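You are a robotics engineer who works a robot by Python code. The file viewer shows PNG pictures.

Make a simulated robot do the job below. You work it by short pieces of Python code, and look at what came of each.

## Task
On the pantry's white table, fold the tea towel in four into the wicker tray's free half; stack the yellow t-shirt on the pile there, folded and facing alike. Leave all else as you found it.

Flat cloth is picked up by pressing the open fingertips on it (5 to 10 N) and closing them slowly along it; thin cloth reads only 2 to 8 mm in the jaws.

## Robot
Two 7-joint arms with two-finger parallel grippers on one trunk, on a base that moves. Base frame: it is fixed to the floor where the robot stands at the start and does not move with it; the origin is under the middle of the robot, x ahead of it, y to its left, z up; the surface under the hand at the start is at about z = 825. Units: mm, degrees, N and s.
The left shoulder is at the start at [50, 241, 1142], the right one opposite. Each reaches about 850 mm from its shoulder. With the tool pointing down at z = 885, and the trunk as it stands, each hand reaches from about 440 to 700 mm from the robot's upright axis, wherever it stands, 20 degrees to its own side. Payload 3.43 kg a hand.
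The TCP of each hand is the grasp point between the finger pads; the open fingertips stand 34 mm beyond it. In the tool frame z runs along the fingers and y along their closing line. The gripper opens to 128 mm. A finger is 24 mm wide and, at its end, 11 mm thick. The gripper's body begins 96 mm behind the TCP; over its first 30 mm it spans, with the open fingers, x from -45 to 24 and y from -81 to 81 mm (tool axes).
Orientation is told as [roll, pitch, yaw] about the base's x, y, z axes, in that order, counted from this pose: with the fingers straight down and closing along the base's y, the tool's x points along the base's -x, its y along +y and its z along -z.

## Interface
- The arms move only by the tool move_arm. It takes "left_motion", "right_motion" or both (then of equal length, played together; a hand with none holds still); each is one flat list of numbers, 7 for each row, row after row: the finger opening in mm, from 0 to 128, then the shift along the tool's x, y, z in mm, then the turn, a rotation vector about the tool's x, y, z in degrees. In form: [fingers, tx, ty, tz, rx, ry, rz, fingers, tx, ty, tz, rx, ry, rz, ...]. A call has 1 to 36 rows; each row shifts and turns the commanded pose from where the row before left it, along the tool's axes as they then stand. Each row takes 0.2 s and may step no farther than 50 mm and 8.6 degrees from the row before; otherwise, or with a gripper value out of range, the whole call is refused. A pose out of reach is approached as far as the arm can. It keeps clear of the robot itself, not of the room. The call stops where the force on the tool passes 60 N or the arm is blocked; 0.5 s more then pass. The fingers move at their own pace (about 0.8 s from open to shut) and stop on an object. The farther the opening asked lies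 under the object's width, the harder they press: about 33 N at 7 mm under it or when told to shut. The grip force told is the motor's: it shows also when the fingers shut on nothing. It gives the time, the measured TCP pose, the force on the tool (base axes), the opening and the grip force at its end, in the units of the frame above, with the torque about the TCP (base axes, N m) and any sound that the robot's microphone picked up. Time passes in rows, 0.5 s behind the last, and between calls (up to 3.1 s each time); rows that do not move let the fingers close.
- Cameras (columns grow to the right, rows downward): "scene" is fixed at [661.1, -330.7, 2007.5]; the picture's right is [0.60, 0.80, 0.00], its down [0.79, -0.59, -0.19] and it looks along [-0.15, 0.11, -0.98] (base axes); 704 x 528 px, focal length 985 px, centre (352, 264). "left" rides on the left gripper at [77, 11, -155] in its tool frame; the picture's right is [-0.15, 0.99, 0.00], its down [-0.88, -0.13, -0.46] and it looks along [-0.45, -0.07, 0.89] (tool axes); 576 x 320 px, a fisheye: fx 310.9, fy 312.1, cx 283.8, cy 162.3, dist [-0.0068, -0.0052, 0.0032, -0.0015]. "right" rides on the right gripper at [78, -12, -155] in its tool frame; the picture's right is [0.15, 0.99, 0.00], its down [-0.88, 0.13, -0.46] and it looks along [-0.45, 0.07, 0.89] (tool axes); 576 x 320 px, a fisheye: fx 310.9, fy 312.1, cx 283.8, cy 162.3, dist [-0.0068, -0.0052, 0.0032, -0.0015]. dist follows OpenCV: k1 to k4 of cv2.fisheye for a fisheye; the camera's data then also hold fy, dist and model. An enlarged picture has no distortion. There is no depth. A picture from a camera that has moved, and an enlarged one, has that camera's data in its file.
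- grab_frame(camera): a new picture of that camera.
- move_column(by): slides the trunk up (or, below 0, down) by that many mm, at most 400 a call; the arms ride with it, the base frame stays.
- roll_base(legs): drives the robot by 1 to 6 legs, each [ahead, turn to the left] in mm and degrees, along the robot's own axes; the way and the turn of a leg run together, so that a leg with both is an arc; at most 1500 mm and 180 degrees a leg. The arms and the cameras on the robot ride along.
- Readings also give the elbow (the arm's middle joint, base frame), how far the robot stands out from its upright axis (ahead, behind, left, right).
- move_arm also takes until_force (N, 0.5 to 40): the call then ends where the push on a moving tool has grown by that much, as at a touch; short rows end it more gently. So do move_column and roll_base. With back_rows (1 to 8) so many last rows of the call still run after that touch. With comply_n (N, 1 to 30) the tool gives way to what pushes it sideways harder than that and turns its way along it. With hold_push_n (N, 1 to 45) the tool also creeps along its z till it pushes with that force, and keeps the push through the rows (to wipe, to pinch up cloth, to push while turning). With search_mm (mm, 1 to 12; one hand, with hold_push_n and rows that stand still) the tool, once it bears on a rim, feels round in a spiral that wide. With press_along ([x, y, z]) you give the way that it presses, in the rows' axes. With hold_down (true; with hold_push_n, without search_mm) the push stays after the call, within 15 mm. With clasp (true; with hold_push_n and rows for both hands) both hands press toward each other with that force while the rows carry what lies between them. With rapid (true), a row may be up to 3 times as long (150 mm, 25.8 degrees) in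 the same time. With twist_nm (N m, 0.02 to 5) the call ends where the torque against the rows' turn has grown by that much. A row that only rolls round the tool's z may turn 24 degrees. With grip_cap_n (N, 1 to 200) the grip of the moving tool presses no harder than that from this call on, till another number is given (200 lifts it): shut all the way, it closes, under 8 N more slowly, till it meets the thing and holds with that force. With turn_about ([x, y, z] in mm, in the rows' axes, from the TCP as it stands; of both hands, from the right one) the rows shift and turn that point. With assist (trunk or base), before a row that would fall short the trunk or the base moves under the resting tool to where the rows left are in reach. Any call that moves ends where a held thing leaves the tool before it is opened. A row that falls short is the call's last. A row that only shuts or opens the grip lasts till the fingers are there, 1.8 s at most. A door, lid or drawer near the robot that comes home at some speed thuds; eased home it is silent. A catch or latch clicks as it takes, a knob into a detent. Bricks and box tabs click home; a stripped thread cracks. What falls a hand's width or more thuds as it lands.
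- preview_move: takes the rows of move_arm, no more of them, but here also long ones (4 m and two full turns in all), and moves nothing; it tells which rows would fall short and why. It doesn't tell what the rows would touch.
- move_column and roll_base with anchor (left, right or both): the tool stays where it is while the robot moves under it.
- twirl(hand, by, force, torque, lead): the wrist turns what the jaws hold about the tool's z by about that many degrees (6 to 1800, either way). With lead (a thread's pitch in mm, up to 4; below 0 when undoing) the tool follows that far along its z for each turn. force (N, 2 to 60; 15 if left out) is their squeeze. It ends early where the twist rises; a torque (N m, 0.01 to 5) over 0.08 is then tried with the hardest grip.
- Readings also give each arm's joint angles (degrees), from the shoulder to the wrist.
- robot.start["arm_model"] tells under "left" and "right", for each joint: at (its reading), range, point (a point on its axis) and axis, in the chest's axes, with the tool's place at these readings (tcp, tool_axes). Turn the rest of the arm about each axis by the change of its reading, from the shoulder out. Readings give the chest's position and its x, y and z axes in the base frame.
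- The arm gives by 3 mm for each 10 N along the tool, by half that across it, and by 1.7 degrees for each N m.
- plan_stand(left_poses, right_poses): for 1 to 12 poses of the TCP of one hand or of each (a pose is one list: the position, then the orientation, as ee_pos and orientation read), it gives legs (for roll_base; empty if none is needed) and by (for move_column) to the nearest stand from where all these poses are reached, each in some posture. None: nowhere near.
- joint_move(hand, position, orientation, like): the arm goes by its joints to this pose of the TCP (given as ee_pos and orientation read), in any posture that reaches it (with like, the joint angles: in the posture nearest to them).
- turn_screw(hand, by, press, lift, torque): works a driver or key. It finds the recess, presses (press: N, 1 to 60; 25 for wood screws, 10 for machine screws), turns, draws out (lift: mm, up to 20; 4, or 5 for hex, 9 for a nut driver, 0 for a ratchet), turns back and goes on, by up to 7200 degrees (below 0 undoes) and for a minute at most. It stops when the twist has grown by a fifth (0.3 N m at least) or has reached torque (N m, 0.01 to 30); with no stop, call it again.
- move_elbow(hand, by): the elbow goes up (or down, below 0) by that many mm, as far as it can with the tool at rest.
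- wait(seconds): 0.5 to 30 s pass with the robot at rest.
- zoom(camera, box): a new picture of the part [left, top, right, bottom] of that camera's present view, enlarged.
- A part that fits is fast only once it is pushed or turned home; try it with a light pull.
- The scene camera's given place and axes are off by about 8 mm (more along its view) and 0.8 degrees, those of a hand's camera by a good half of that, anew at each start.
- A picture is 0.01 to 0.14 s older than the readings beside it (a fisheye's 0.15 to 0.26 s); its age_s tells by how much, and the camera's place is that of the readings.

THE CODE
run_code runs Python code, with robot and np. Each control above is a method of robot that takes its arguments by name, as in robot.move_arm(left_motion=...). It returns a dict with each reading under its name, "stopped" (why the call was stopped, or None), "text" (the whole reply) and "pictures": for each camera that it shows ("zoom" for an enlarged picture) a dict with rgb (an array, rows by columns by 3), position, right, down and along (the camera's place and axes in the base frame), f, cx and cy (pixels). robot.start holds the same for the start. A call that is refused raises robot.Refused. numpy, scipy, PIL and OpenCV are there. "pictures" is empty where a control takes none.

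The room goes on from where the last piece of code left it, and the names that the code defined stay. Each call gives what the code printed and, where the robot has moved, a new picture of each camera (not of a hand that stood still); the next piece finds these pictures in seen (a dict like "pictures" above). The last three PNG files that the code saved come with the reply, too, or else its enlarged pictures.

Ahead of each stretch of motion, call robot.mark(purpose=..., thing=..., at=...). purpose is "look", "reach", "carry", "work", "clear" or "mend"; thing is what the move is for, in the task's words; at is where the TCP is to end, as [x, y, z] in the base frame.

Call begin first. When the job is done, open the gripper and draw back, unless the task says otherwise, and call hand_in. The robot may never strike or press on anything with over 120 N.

Request:
begin()

```text
The code runs in /workdir/runs/start0.
time: 0.0
left_ee_pos: [369.8, -49.8, 1015.8]
left_orientation: [0.1, 0.0, 0.1]
left_wrist_force: [0.0, 0.0, 0.0]
left_wrist_torque: [0.0, 0.0, 0.0]
left_opening: 127.9
left_finger_force: 0.1
left_joint angles: [98.5, 4.1, -78.9, 93.7, -80.6, 101.1, -88.6]
left_elbow: [357.0, 244.0, 1191.0]
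right_ee_pos: [372.6, -345.5, 983.5]
right_orientation: [-0.1, 0.0, -0.1]
right_wrist_force: [0.0, 0.0, 0.0]
right_wrist_torque: [0.0, 0.0, 0.0]
right_opening: 127.9
right_finger_force: 0.1
right_joint angles: [-25.1, 116.6, 28.2, 118.2, -68.5, 79.4, -141.6]
right_elbow: [128.0, -514.0, 1267.0]
trunk travel left (down, up): [-313.0, 88.0]
robot x, y, heading: [3.3, -0.1, -0.2]
stands out: [420.0, 280.0, 300.0, 590.0]
chest position: [-0.0, 0.0, 1141.5]
chest axes: [[1.0, 0.0, 0.0], [0.0, 1.0, 0.0], [0.0, 0.0, 1.0]]
at 0 s; pictures: scene, right, left
```

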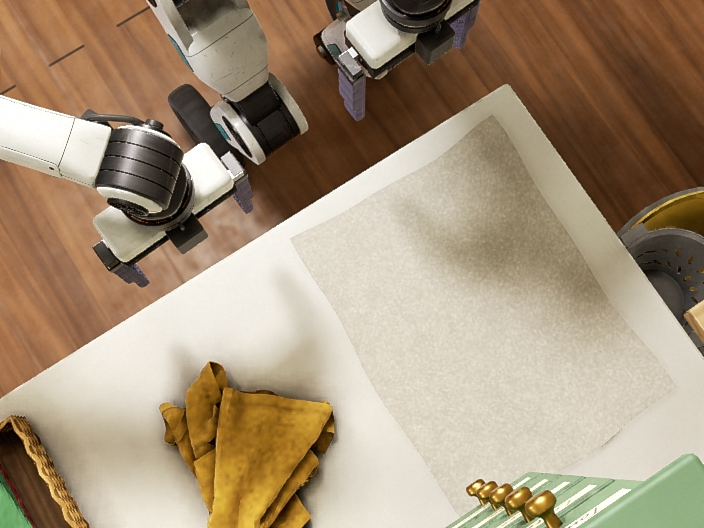

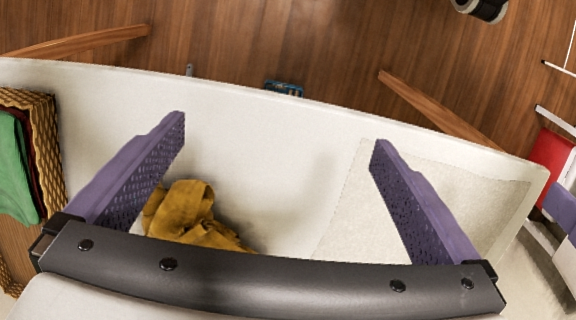

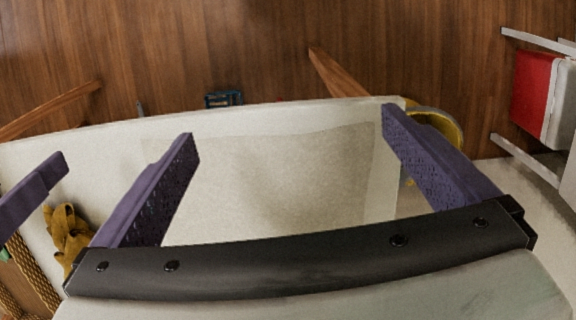

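```python
import numpy as np, cv2, json
from PIL import Image
print(robot.start.keys())
for k,v in robot.start.items():
    if k not in ('pictures','text'): print(k, v)
for k,p in robot.start['pictures'].items():
    print(k, {a:b for a,b in p.items() if a!='rgb'})
z=robot.zoom(camera='scene', box=[0,264,352,528])
print({a:b for a,b in z['pictures']['zoom'].items() if a!='rgb'}, z['pictures']['zoom']['rgb'].shape)
z=robot.zoom(camera='right', box=[0,40,200,320])
z=robot.zoom(camera='scene', box=[352,264,704,528])
```

```text
dict_keys(['stopped', 'text', 'time', 'left_ee_pos', 'left_orientation', 'left_wrist_force', 'left_wrist_torque', 'left_opening', 'left_finger_force', 'left_joint angles', 'left_elbow', 'right_ee_pos', 'right_orientation', 'right_wrist_force', 'right_wrist_torque', 'right_opening', 'right_finger_force', 'right_joint angles', 'right_elbow', 'trunk travel left (down, up)', 'robot x, y, heading', 'stands out', 'chest position', 'chest axes', 'pictures', 'arm_model'])
stopped None
time 0.0
left_ee_pos [369.8, -49.8, 1015.8]
left_orientation [0.1, 0.0, 0.1]
left_wrist_force [0.0, 0.0, 0.0]
left_wrist_torque [0.0, 0.0, 0.0]
left_opening 127.9
left_finger_force 0.1
left_joint angles [98.5, 4.1, -78.9, 93.7, -80.6, 101.1, -88.6]
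left_elbow [357.0, 244.0, 1191.0]
right_ee_pos [372.6, -345.5, 983.5]
right_orientation [-0.1, 0.0, -0.1]
right_wrist_force [0.0, 0.0, 0.0]
right_wrist_torque [0.0, 0.0, 0.0]
right_opening 127.9
right_finger_force 0.1
right_joint angles [-25.1, 116.6, 28.2, 118.2, -68.5, 79.4, -141.6]
right_elbow [128.0, -514.0, 1267.0]
trunk travel left (down, up) [-313.0, 88.0]
robot x, y, heading [3.3, -0.1, -0.2]
stands out [420.0, 280.0, 300.0, 590.0]
chest position [-0.0, 0.0, 1141.5]
chest axes [[1.0, 0.0, 0.0], [0.0, 1.0, 0.0], [0.0, 0.0, 1.0]]
arm_model {'left': {'at': [98.54, 4.14, -78.93, 93.66, -80.57, 101.09, -88.63], 'range': [[-66.0, 170.0], [-23.0, 147.0], [-147.0, 147.0], [2.0, 144.0], [-164.0, 164.0], [-115.0, 115.0], [-172.0, 172.0]], 'point': [[50.0, 176.8, 0.0], [50.0, 241.2, 0.0], [141.7, 247.9, 13.8], [356.6, 243.9, 49.9], [374.3, 149.9, 71.4], [369.9, -50.3, 110.3], [369.9, -50.2, 55.3]], 'axis': [[0.0, -1.0, 0.0], [-0.1485, 0.0, 0.9889], [-0.9863, -0.0721, -0.1481], [0.1594, -0.1914, -0.9685], [0.0216, 0.9815, -0.1905], [0.9998, -0.022, -0.0002], [0.0002, -0.002, 1.0]], 'slides': [False, False, False, False, False, False, False], 'tcp': [369.8, -49.8, -125.7], 'tool_axes': [[-1.0, -0.002, 0.0002], [-0.002, 1.0, 0.002], [-0.0002, 0.002, -1.0]]}, 'right': {'at': [-25.06, 116.61, 28.16, 118.2, -68.49, 79.42, -141.63], 'range': [[-66.0, 170.0], [-23.0, 147.0], [-147.0, 147.0], [2.0, 144.0], [-164.0, 164.0], [-115.0, 115.0], [-172.0, 172.0]], 'point': [[50.0, -176.7, 0.0], [50.0, -241.1, 0.0], [67.6, -324.3, 37.7], [128.4, -514.1, 125.9], [215.0, -469.4, 115.5], [372.5, -345.2, 78.0], [372.5, -345.3, 23.0]], 'axis': [[0.0, -1.0, 0.0], [-0.9058, 0.0, 0.4236], [0.1897, -0.8941, 0.4057], [-0.0936, 0.3948, 0.914], [0.7717, 0.6087, -0.184], [-0.6195, 0.785, -0.0014], [0.0006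, -0.0013, -1.0]], 'slides': [False, False, False, False, False, False, False], 'tcp': [372.6, -345.5, -158.0], 'tool_axes': [[-1.0, 0.0016, -0.0006], [0.0016, 1.0, -0.0013], [0.0006, -0.0013, -1.0]]}}
scene {'position': array([ 661.1, -330.7, 2007.5]), 'right': array([0.6009, 0.7993, 0.    ]), 'down': array([ 0.7851, -0.5902, -0.188 ]), 'along': array([-0.1503,  0.113 , -0.9822]), 'f': 985.3, 'cx': 352.0, 'cy': 264.0, 'age_s': 0.044}
right {'position': array([ 295.3, -357.2, 1139.1]), 'right': array([-0.1451,  0.9895, -0.    ]), 'down': array([0.8799, 0.1291, 0.4573]), 'along': array([ 0.4525,  0.0664, -0.8893]), 'f': 310.9, 'cx': 283.8, 'cy': 162.3, 'fy': 312.1, 'dist': array([-0.0068, -0.0052,  0.0032, -0.0015]), 'model': 'fisheye', 'age_s': 0.196}
left {'position': array([ 293. ,  -38.9, 1171.5]), 'right': array([0.1443, 0.9895, 0.0035]), 'down': array([ 0.8805, -0.13  ,  0.456 ]), 'along': array([ 0.4517, -0.0627, -0.8899]), 'f': 310.9, 'cx': 283.8, 'cy': 162.3, 'fy': 312.1, 'dist': array([-0.0068, -0.0052,  0.0032, -0.0015]), 'model': 'fisheye', 'age_s': 0.189}
{'position': array([ 661.1, -330.7, 2007.5]), 'right': array([0.6009, 0.7993, 0.    ]), 'down': array([ 0.7851, -0.5902, -0.188 ]), 'along': array([-0.1503,  0.113 , -0.9822]), 'f': 1970.5, 'cx': 704.0, 'cy': 0.0, 'age_s': 0.044} (528, 704, 3)
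at 0 s; pictures: 002_zoom.png, 003_zoom.png, 004_zoom.png
```

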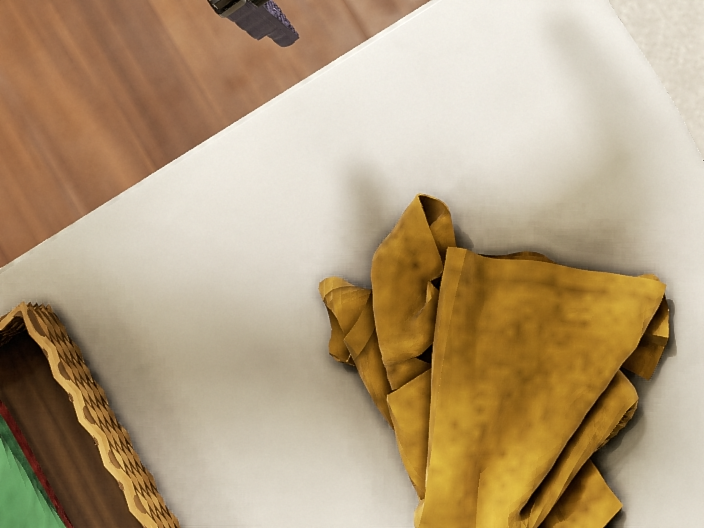

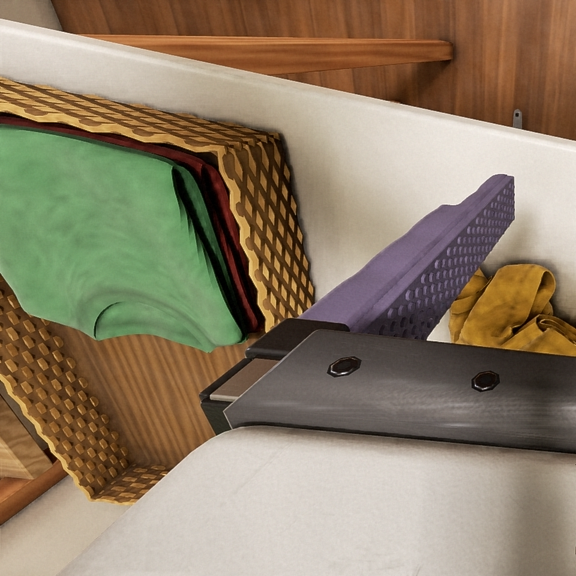

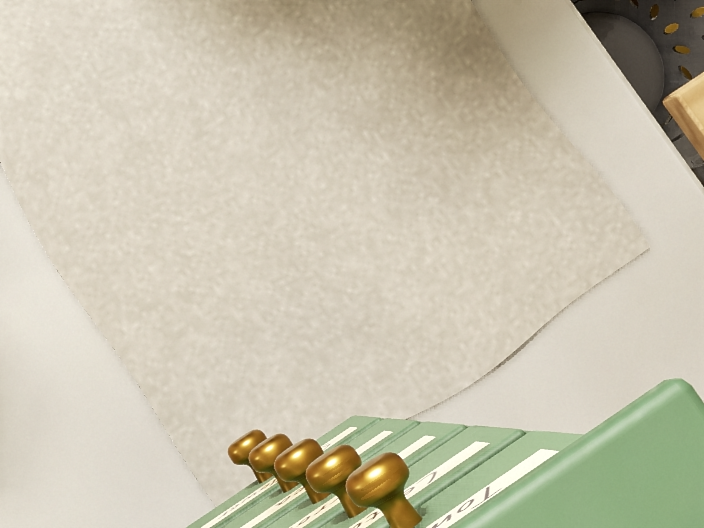

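```python
from scipy.spatial.transform import Rotation as Rot
def ray(p,u,v):
    fx=p['f']; fy=p.get('fy',fx)
    x=(u-p['cx'])/fx; y=(v-p['cy'])/fy
    if p.get('model')=='fisheye':
        q=cv2.fisheye.undistortPoints(np.array([[[x,y]]],float),np.eye(3),np.array(p['dist'],float))[0,0]
        x,y=q
    d=np.array(p['right'])*x+np.array(p['down'])*y+np.array(p['along'])
    return d/np.linalg.norm(d)
def px2w(p,u,v,z=825):
    d=ray(p,u,v); o=np.array(p['position'])
    return o+d*(z-o[2])/d[2]
def w2px(p,P):
    P=np.asarray(P,float); d=P-np.array(p['position'])
    x=d@np.array(p['right']); y=d@np.array(p['down']); z=d@np.array(p['along'])
    fx=p['f']; fy=p.get('fy',fx)
    if p.get('model')=='fisheye':
        r=np.hypot(x,y)+1e-9; th=np.arctan2(r,z); k=p['dist']
        td=th*(1+k[0]*th**2+k[1]*th**4+k[2]*th**6+k[3]*th**8)
        u=fx*td*x/r+p['cx']; v=fy*td*y/r+p['cy']
        bad=th>1.35
    else:
        u=fx*x/z+p['cx']; v=fy*y/z+p['cy']; bad=z<=0
    u=np.where(bad,-1e4,u); v=np.where(bad,-1e4,v)
    return np.stack([u,v],-1)
def ortho(p,xr=(350,1100),yr=(-1150,300),z=825,s=1.0,grid=100,name=None,gain=None):
    # picture: up = +x, left = +y
    H=int((xr[1]-xr[0])*s); W=int((yr[1]-yr[0])*s)
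    X=xr[1]-(np.arange(H)+.5)/s; Y=yr[1]-(np.arange(W)+.5)/s
    XX,YY=np.meshgrid(X,Y,indexing='ij')
    uv=w2px(p,np.stack([XX,YY,np.full_like(XX,z)],-1)).astype(np.float32)
    im=cv2.remap(np.ascontiguousarray(p['rgb']),uv[...,0]-.5,uv[...,1]-.5,cv2.INTER_CUBIC)
    if gain: im=np.clip((im.astype(float)-gain[0])*gain[1],0,255).astype(np.uint8)
    if grid:
        ov=im.copy()
        for x in range(int(np.ceil(xr[0]/grid))*grid,xr[1]+1,grid):
            r=int((xr[1]-x)*s); cv2.line(ov,(0,r),(W,r),(0,120,255),1)
        for y in range(int(np.ceil(yr[0]/grid))*grid,yr[1]+1,grid):
            c=int((yr[1]-y)*s); cv2.line(ov,(c,0),(c,H),(0,120,255),1)
        im=cv2.addWeighted(im,.65,ov,.35,0)
        for x in range(int(np.ceil(xr[0]/grid))*grid,xr[1]+1,grid):
            r=int((xr[1]-x)*s); cv2.putText(im,str(x),(2,r-2),0,.4,(255,0,0),1)
        for y in range(int(np.ceil(yr[0]/grid))*grid,yr[1]+1,grid):
            c=int((yr[1]-y)*s); cv2.putText(im,str(y),(c+2,12),0,.4,(255,0,0),1)
    if name: Image.fromarray(im).save(name)
    return im
S=robot.start['pictures']
ortho(S['scene'],name='a.png',s=.8); ortho(S['right'],name='b.png',s=.8); ortho(S['left'],name='c.png',s=.8)
for uv in [(290,238),(493,115),(677,387),(508,84),(0,398)]: print(uv,px2w(S['scene'],*uv))
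```

```text
(290, 238) [ 408.40848316 -235.98012912  825.        ]
(493, 115) [434.17116538  61.8687507  825.        ]
(677, 387) [832.67084585  25.54303615 825.        ]
(508, 84) [413.35155965 102.66524634 825.        ]
(0, 398) [ 358.1324696  -627.35284053  825.        ]
at 0 s; pictures: a.png, b.png, c.png
```

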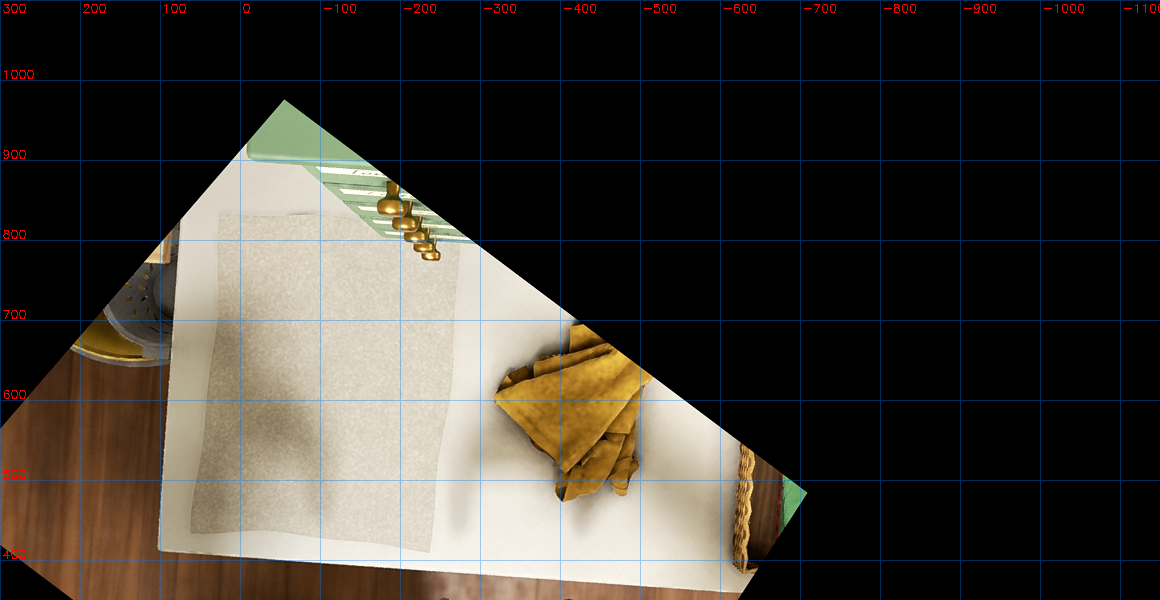

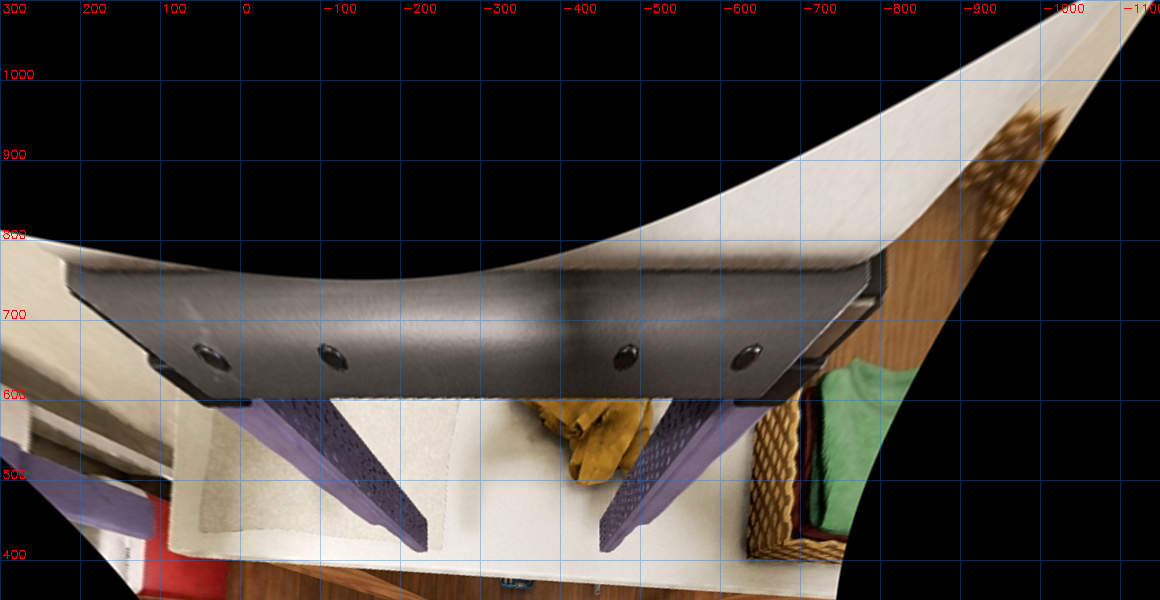

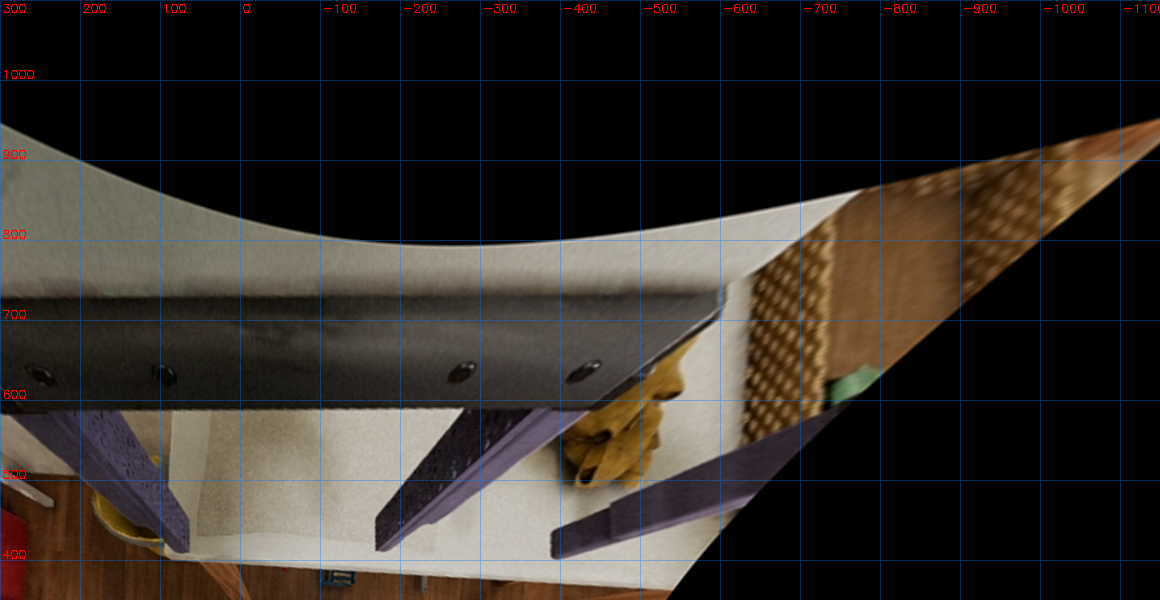

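```python
z1=robot.zoom(camera='scene', box=[140,345,384,528])
z2=robot.zoom(camera='left', box=[0,160,160,320])
z3=robot.zoom(camera='right', box=[0,70,130,250])
```

```text
at 0 s; pictures: 005_zoom.png, 006_zoom.png, 007_zoom.png
```

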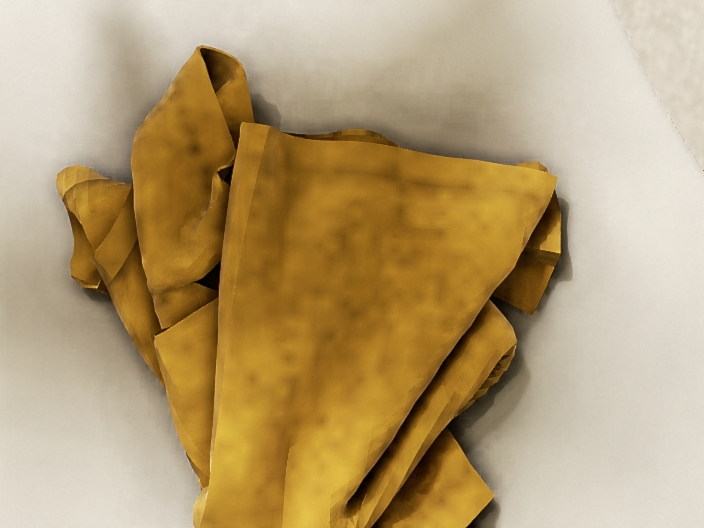

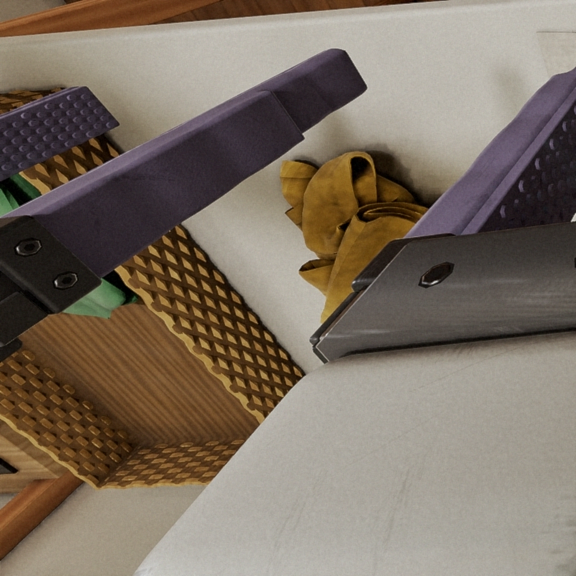

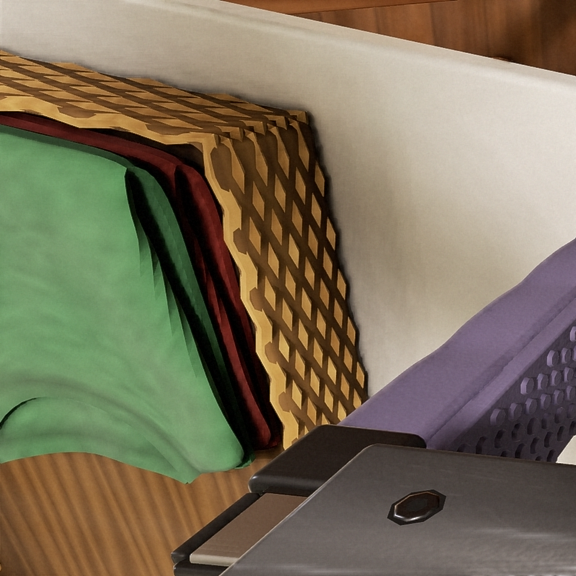

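```python
z4=robot.zoom(camera='scene', box=[430,400,704,528])
z5=robot.zoom(camera='right', box=[376,0,576,320])
z6=robot.zoom(camera='left', box=[376,0,576,320])
```

```text
at 0 s; pictures: 008_zoom.png, 009_zoom.png, 010_zoom.png
```

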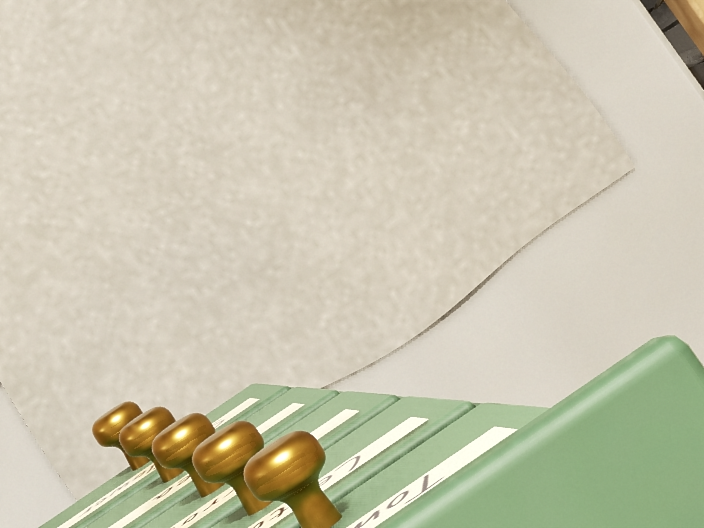

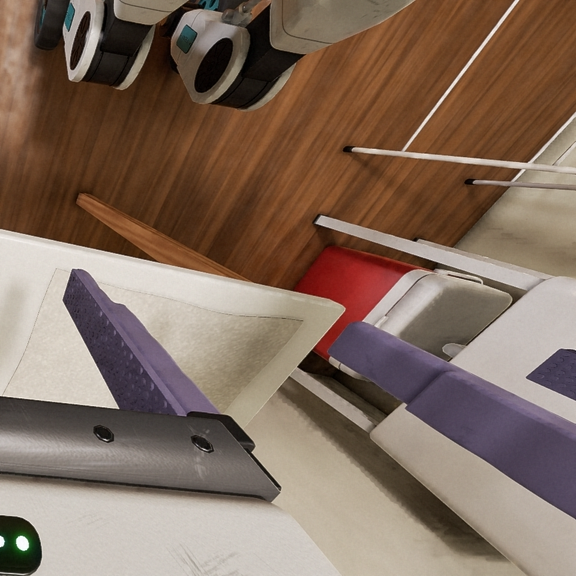

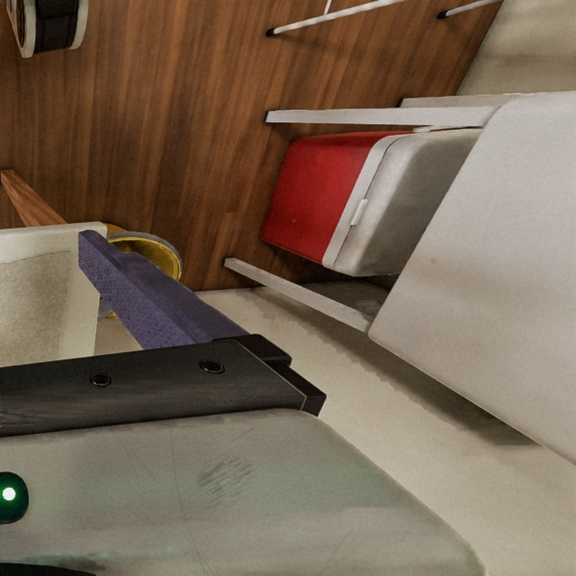

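```python
ortho(S['left'],xr=(-400,1400),yr=(-1300,1300),z=0,s=.4,grid=200,name='a.png')
ortho(S['right'],xr=(-400,1400),yr=(-1300,1300),z=0,s=.4,grid=200,name='b.png')
ortho(S['scene'],xr=(-400,1400),yr=(-1300,1300),z=0,s=.4,grid=200,name='c.png')
def tri(*obs):
    A=np.zeros((3,3)); b=np.zeros(3)
    for p,u,v in obs:
        d=ray(p,u,v); M=np.eye(3)-np.outer(d,d); A+=M; b+=M@np.array(p['position'])
    P=np.linalg.solve(A,b)
    return P.round(1),[round(float(np.linalg.norm(np.cross(P-np.array(p['position']),ray(p,u,v)))),1) for p,u,v in obs]
Z=lambda z:z['pictures']['zoom']
print('tray near-left rim',tri((S['scene'],12,420),(Z(z3),207,138)))
print('tray base corner',px2w(Z(z3),307,115), px2w(Z(z3),368,395))
print('tray far right floor', px2w(Z(z2),135,445,830), tri((Z(z2),135,445),(Z(z),130,465)) )
print('table corner',px2w(S['scene'],508,84),px2w(Z(z5),346,307),px2w(Z(z6),106,223))
print('towel NL',px2w(S['scene'],493,115),px2w(Z(z5),305,320))
print('towel NR',px2w(S['scene'],290,238),px2w(Z(z5),55,268),px2w(Z(z2),537,31))
```

```text
tray near-left rim (array([ 399.2, -617.5,  885.2]), [3.8, 3.8])
tray base corner [ 402.65752542 -633.50121343  825.        ] [ 565.75594768 -642.85256536  825.        ]
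tray far right floor [ 845.79895333 -906.14632722  830.        ] (array([ 634.6, -364.2, 1029. ]), [113.6, 113.6])
table corner [413.35155965 102.66524634 825.        ] [410.72130326  86.9889143  825.        ] [403.6894265  93.3185852 825.       ]
towel NL [434.17116538  61.8687507  825.        ] [433.43698692  51.60900886 825.        ]
towel NR [ 408.40848316 -235.98012912  825.        ] [ 412.16619559 -252.48661091  825.        ] [ 408.9814142  -242.21322381  825.        ]
at 0 s; pictures: a.png, b.png, c.png
```

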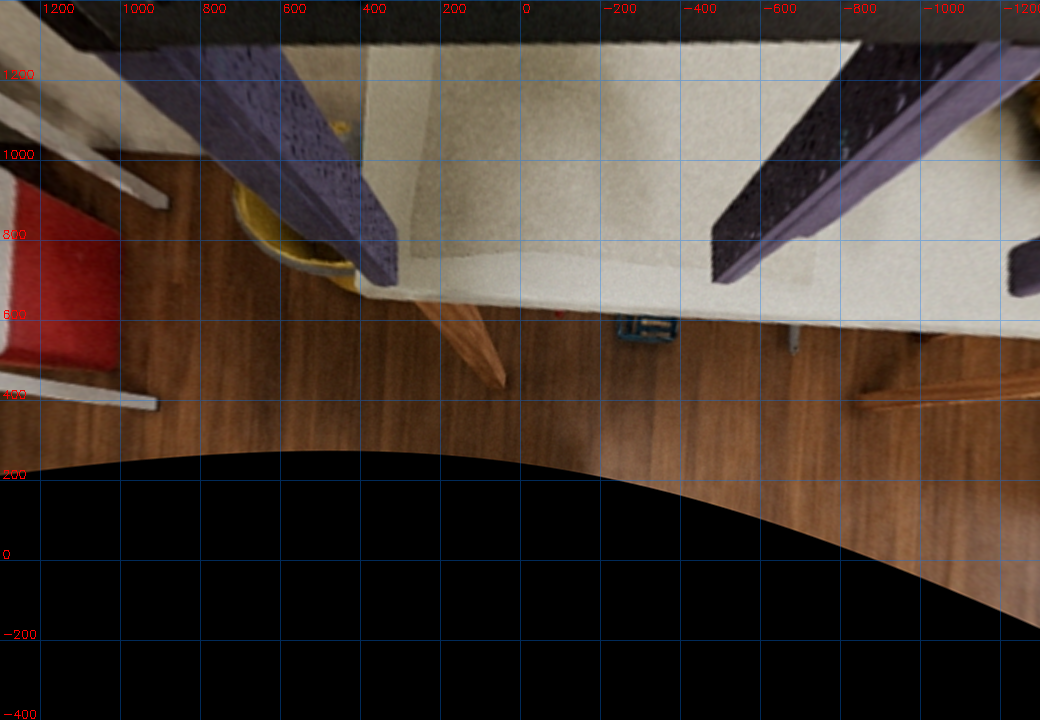

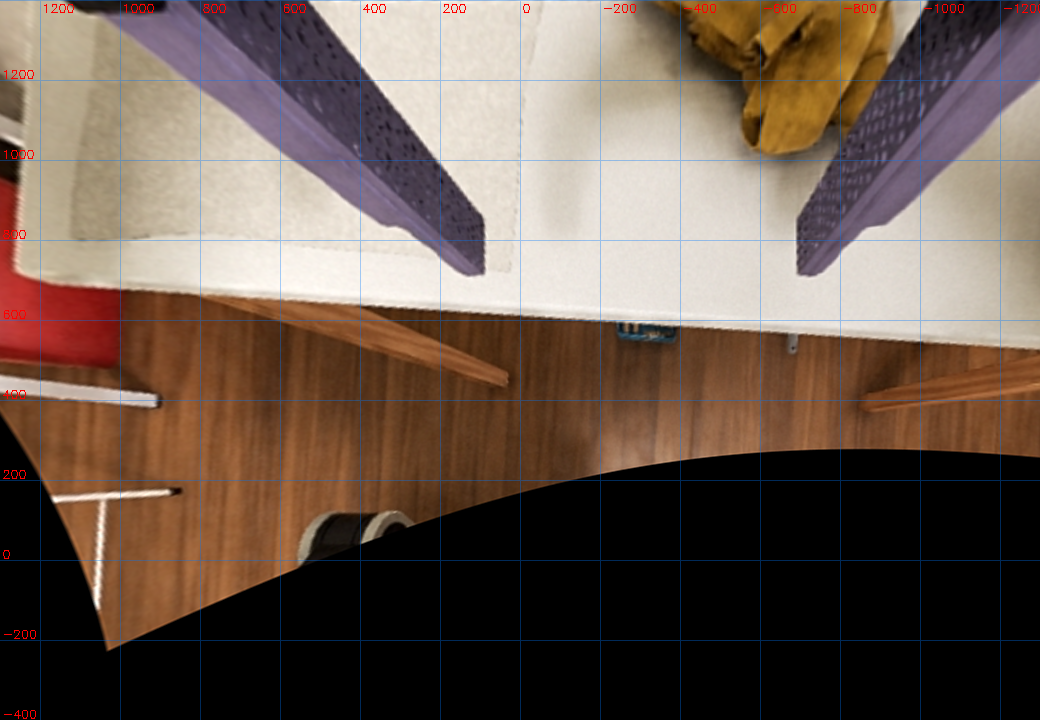

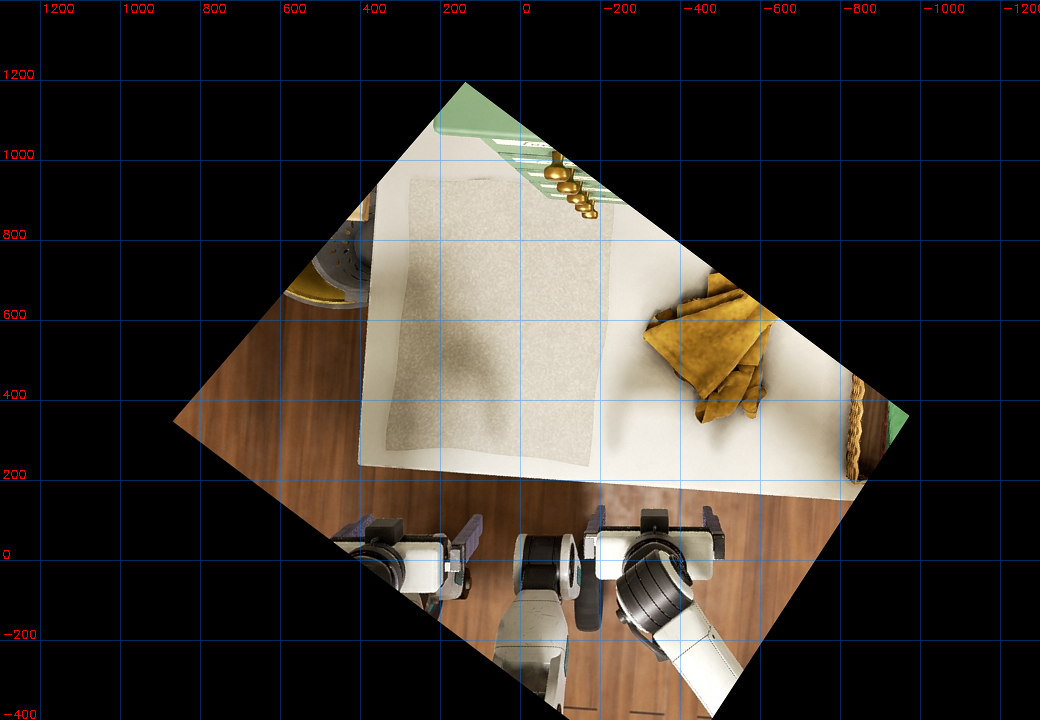

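```python
from scipy.spatial.transform import Slerp, RotationSpline
from scipy.interpolate import CubicSpline, PchipInterpolator
R0=Rot.from_matrix(np.diag([-1.,1,-1]))
def ori(r,p,y): return Rot.from_euler('xyz',[r,p,y],degrees=True)*R0
def rpy(R): return (R*R0.inv()).as_euler('xyz',degrees=True).round(1)
def down(yaw,tilt=0,az=0):
    # tool down with that yaw, then fingers leaned by tilt toward the azimuth az
    a=np.radians(az); ax=np.array([np.sin(a),-np.cos(a),0])
    return Rot.from_rotvec(ax*np.radians(tilt))*ori(0,0,yaw)
ST=dict(robot.start); OP={'left':128.,'right':128.}
def upd(r):
    global ST
    for k,v in r.items():
        if k!='pictures': ST[k]=v
    return r
def pose(h): return np.array(ST[h+'_ee_pos'],float), ori(*ST[h+'_orientation'])
def show(r=None):
    if r is not None: print('stopped:',r['stopped'])
    for h in ('left','right'):
        print(h,ST[h+'_ee_pos'],ST[h+'_orientation'],'F',ST[h+'_wrist_force'],'open',ST[h+'_opening'],'gf',ST[h+'_finger_force'],'q',ST[h+'_joint angles'],'elb',ST[h+'_elbow'])
    print('t',ST['time'],'base',ST['robot x, y, heading'],'chest',ST['chest position'],'out',ST['stands out'])
def curve(h,wps,start=None):
    p0,r0=start or pose(h)
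    P=[p0];R=[r0];O=[OP[h]]
    for w in wps:
        P.append(P[-1] if w[0] is None else np.array(w[0],float)); R.append(R[-1] if len(w)<2 or w[1] is None else w[1]); O.append(O[-1] if len(w)<3 or w[2] is None else w[2])
    return np.array(P),Rot.concatenate(R),np.array(O,float)
def plan(left=None,right=None,v=40,w=7.5,n=None,ease=True,start=None,lin=False):
    # waypoints (pos,Rot,opening); both hands pass their waypoints together
    H={h:curve(h,x,(start or {}).get(h)) for h,x in (('left',left),('right',right)) if x}
    m=len(next(iter(H.values()))[0]); seg=np.zeros(m-1)
    for P,R,O in H.values():
        assert len(P)==m
        seg=np.maximum(seg,np.maximum(np.linalg.norm(np.diff(P,axis=0),axis=1)/v,np.degrees((R[:-1].inv()*R[1:]).magnitude())/w))
    seg=np.maximum(seg,.3); T=np.r_[0,np.cumsum(seg)]
    N=n or max(1,int(np.ceil(T[-1]+(1.5 if ease else 0))))
    while True:
        sp=np.ones(N)
        if ease and N>=4: sp[[0,-1]]=.4; sp[[1,-2]]=.8
        t=np.r_[0,np.cumsum(sp)]/sp.sum()*T[-1]; t[-1]=T[-1]
        out={}; ok=True
        for h,(P,R,O) in H.items():
            Pp=np.stack([np.interp(t,T,P[:,i]) for i in range(3)],1) if (lin or m==2) else PchipInterpolator(T,P)(t)
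            Rr=Slerp(T,R)(t); Oo=np.interp(t,T,O); rows=[]
            for i in range(N):
                d=Rr[i].inv().apply(Pp[i+1]-Pp[i]); a=np.degrees((Rr[i].inv()*Rr[i+1]).as_rotvec())
                if np.linalg.norm(d)>49.5 or np.linalg.norm(a)>8.5: ok=False
                rows.append([float(np.clip(Oo[i+1],0,128)),*d,*a])
            out[h]=np.array(rows)
        if ok: return out
        N+=1
def flat(rows): return {h+'_motion':[float(round(x,3)) for x in np.asarray(r).ravel()] for h,r in rows.items()}
def prev(rows):
    r=robot.preview_move(**flat(rows)); print('PREVIEW',len(next(iter(rows.values()))),r['text']); return r
def run(rows,quiet=False,**kw):
    N=len(next(iter(rows.values())))
    k=int(np.ceil(N/36)); cuts=np.linspace(0,N,k+1).round().astype(int)
    for a,b in zip(cuts[:-1],cuts[1:]):
        r=upd(robot.move_arm(**flat({h:x[a:b] for h,x in rows.items()}),**kw))
        for h,x in rows.items(): OP[h]=float(x[b-1][0])
        if r['stopped']: break
    if not quiet: show(r)
    return r
def cat(*rs): return {h:np.vstack([r[h] for r in rs]) for h in rs[0]}
rows=plan(right=[([500,-345,1075],down(0,35)),([590,-335,1215],down(0,78))])
prev(rows)
print(robot.plan_stand(left_poses=[[632,25,859,0,0,86]],right_poses=[[610,-255,859,0,0,-94]])['text'])
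```

```text
PREVIEW 12 every row is in reach
legs: [[0.0, -45.0], [212.1, 0.0], [0.0, 45.0]]
by: 0.0
at 0 s; pictures: scene
```

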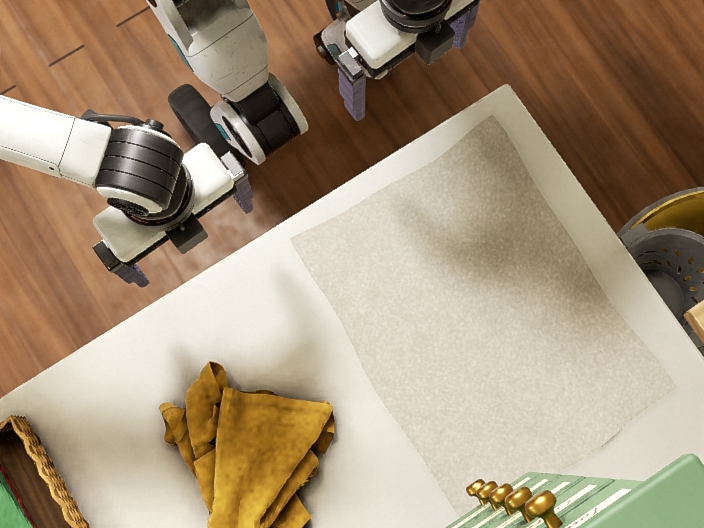

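```python
PIC={}
robot.mark(purpose='look',thing='the wall drawers above the tea towel, and the wicker tray',at=[585,-345,1235])
r=run(plan(right=[([485,-355,1130],down(0,33))]))
PIC['look1']=r['pictures']['right']
za=robot.zoom(camera='right',box=[0,20,220,240]); zb=robot.zoom(camera='right',box=[180,20,380,220])
r=run(plan(right=[([585,-345,1235],down(0,72))]))
PIC['look2']=r['pictures']['right']
Image.fromarray(cv2.resize(PIC['look1']['rgb'],None,fx=2,fy=2,interpolation=cv2.INTER_CUBIC)).save('a.png')
Image.fromarray(Z(za)['rgb']).save('b.png');Image.fromarray(Z(zb)['rgb']).save('c.png')
```

```text
stopped: None
left [369.9, -49.7, 1015.8] [0.1, 0.0, 0.1] F [-0.2, -0.2, -0.4] open 127.9 gf 0.0 q [98.5, 4.1, -78.9, 93.7, -80.6, 101.1, -88.6] elb [357.0, 244.0, 1191.0]
right [485.4, -354.9, 1130.3] [0.0, -33.0, 0.0] F [1.6, 0.4, 1.0] open 127.9 gf 0.1 q [-14.5, 117.2, 35.2, 111.4, -78.0, 69.5, -142.4] elb [104.0, -511.0, 1285.0]
t 1.9 base [3.3, -0.1, -0.2] chest [-0.0, 0.1, 1141.5] out [510.0, 280.0, 300.0, 580.0]
Traceback (most recent call last):
  File "code7", line 5, in <module>
    PIC['look1']=r['pictures']['right']
                 ~~~~~~~~~~~~~^^^^^^^^^
KeyError: 'right'
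at 2 s; pictures: scene, right
```

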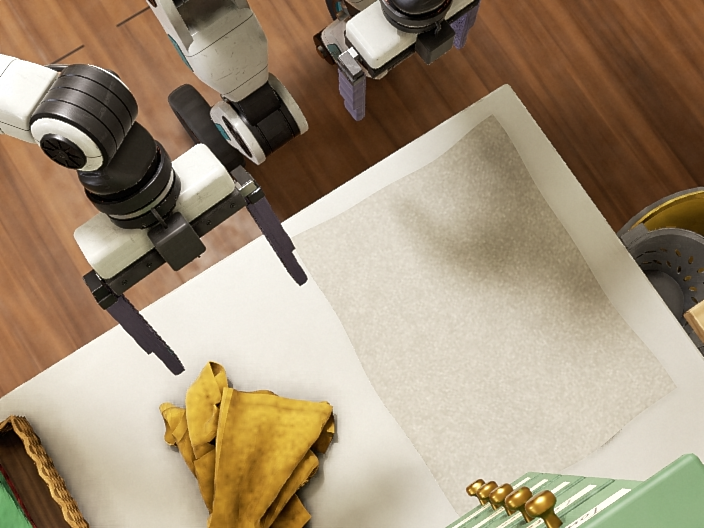

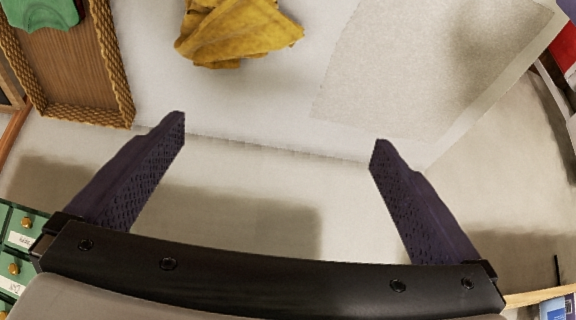

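```python
PIC['look1']=seen['right']; PIC['scene1']=seen['scene']
za=robot.zoom(camera='right',box=[0,170,120,320]); zb=robot.zoom(camera='right',box=[0,0,170,170]); zc=robot.zoom(camera='right',box=[160,0,320,120])
```

```text
at 2 s; pictures: 016_zoom.png, 017_zoom.png, 018_zoom.png
```

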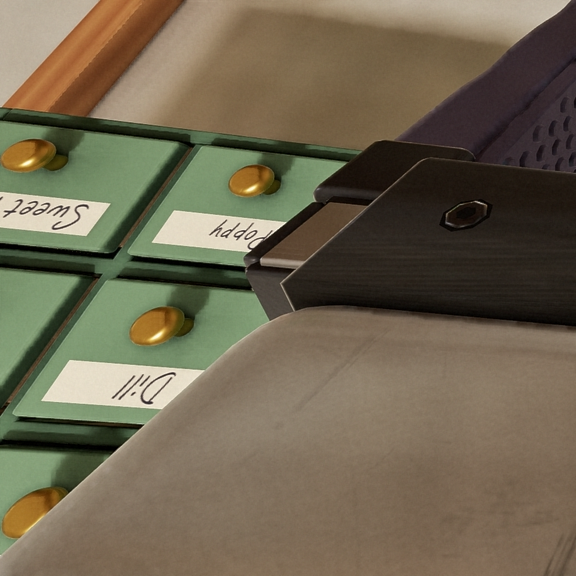

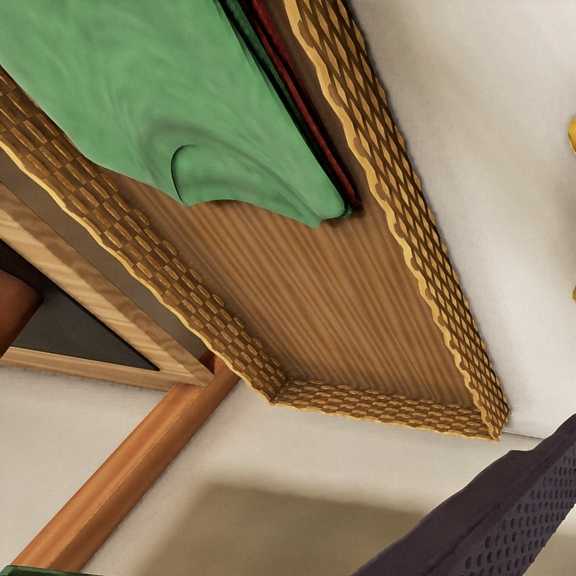

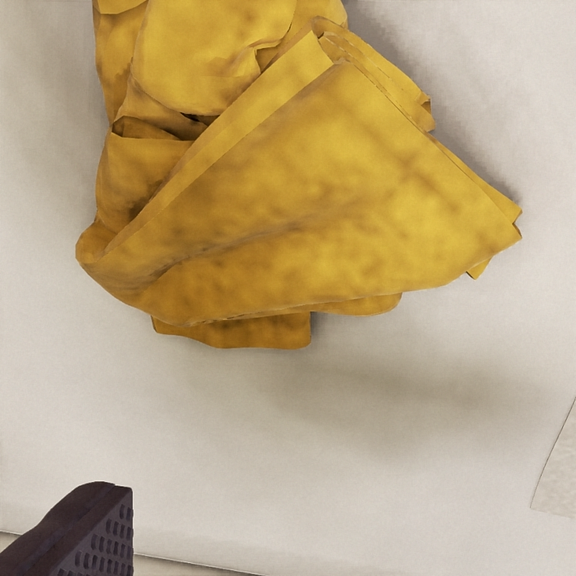

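```python
def plane(p,a,b):
    n=np.cross(ray(p,*a),ray(p,*b)); n/=np.linalg.norm(n); return n,n@np.array(p['position'])
n1,d1=plane(Z(z4),(252,384),(45,527))
for uv in [(0,107),(180,129),(360,151)]:
    d=ray(Z(za),*uv); o=Z(za)['position']; t=(d1-n1@o)/(n1@d); print('cab bottom edge',(o+t*d).round())
for zz in (1150,1200,1250): print(zz,'left corner',px2w(Z(z4),252,384,zz).round(),'knob',px2w(Z(z4),115,415,zz+25).round())
print('table far edge',px2w(PIC['look1'],190,135).round(),px2w(PIC['look1'],368,162).round(),px2w(PIC['look1'],425,170).round())
print('towel far R',px2w(PIC['look1'],311,119).round())
print('tray rim far-left',px2w(Z(zb),498,439,885).round(),'far-right',px2w(Z(zb),272,402,885).round(), 'floor far-right',px2w(Z(zb),287,380,830).round(),'far-left base',px2w(Z(zb),510,417,825).round())
print('far right rim tri',tri((Z(zb),272,402),(Z(z2),100,487)),'floor',tri((Z(zb),287,380),(Z(z2),135,445)))
print('green shoulder',tri((Z(zb),316,228),(Z(z3),191,483),(Z(z2),107,318)))
ortho(PIC['look1'],xr=(350,1000),yr=(-1150,200),z=825,s=.8,name='a.png')
ortho(PIC['look1'],xr=(350,1000),yr=(-1150,200),z=885,s=.8,name='b.png')
```

```text
cab bottom edge [ 727. -871. 1129.]
cab bottom edge [ 733. -778. 1129.]
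cab bottom edge [ 739. -679. 1129.]
1150 left corner [ 764. -221. 1150.] knob [ 742. -265. 1175.]
1200 left corner [ 758. -227. 1200.] knob [ 737. -269. 1225.]
1250 left corner [ 752. -233. 1250.] knob [ 733. -273. 1275.]
table far edge [ 946. -547.  825.] [ 960. -110.  825.] [960.  57. 825.]
towel far R [ 828. -281.  825.]
tray rim far-left [ 857. -657.  885.] far-right [ 842. -908.  885.] floor far-right [ 871. -941.  830.] far-left base [ 892. -674.  825.]
far right rim tri (array([ 889.4, -960.2,  851.7]), [2.0, 2.0]) floor (array([ 886.3, -962.3,  811.8]), [6.0, 6.0])
green shoulder (array([ 626.5, -741.4,  845.7]), [1.5, 1.7, 2.8])
at 2 s; pictures: a.png, b.png
```

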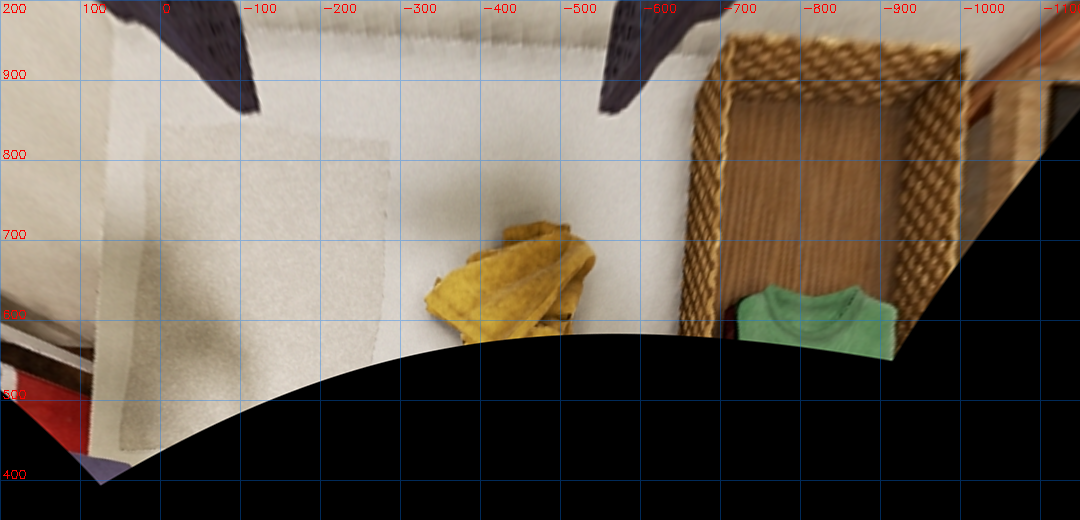

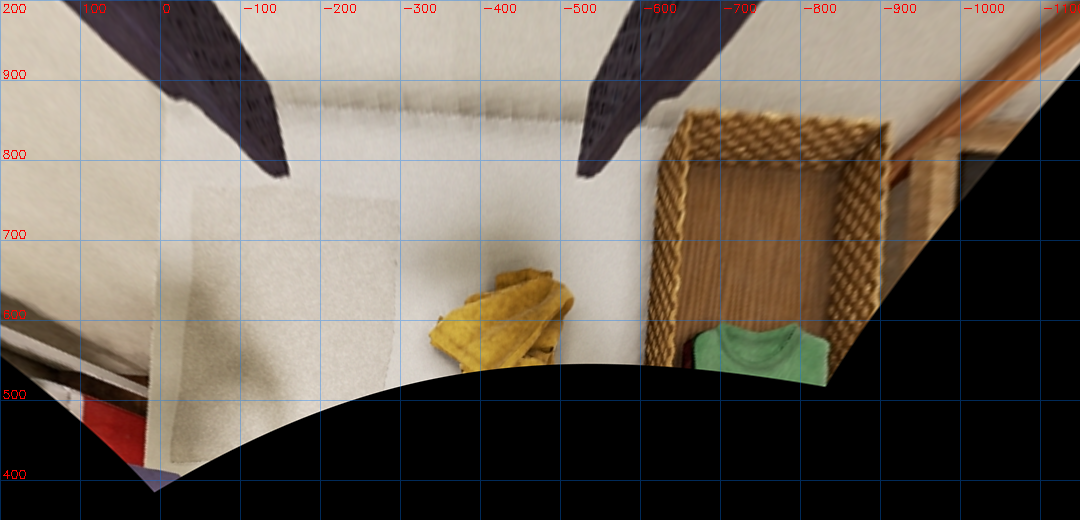

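```python
def tip(p,R): return np.array(p,float)-R.apply([0,0,34])   # TCP for a fingertip point
for sep,sp in [(276,0),(230,0),(200,0),(176,0),(176,6),(176,12)]:
    RL=down(90,sp,-90); RR=down(-90,sp,90)
    rows=plan(left=[(tip([500,-100+sep/2+60,900],RL),RL,40),(tip([500,-100+sep/2,830],RL),RL,40)],right=[(tip([500,-100-sep/2-60,900],RR),RR,40),(tip([500,-100-sep/2,830],RR),RR,40)])
    print(sep,sp); prev(rows)
```

```text
276 0
PREVIEW 17 every row is in reach
230 0
PREVIEW 17 every row is in reach
200 0
PREVIEW 17 right hand would fall short: row 17 (row 17: joint 1, 2 at its end (1 is at the shoulder); short by 15.0 mm and 0.0 degrees; another posture of the arm reaches the last pose; with assist the robot looks for a place from which the rows are in reach)
176 0
PREVIEW 17 right hand would fall short: row 16, 17 (row 16: joint 1, 2 at its end (1 is at the shoulder); short by 8.0 mm and 0.0 degrees; another posture of the arm reaches the last pose; with assist the robot looks for a place from which the rows are in reach)
176 6
PREVIEW 17 every row is in reach
176 12
PREVIEW 17 every row is in reach
at 2 s; pictures: scene
```

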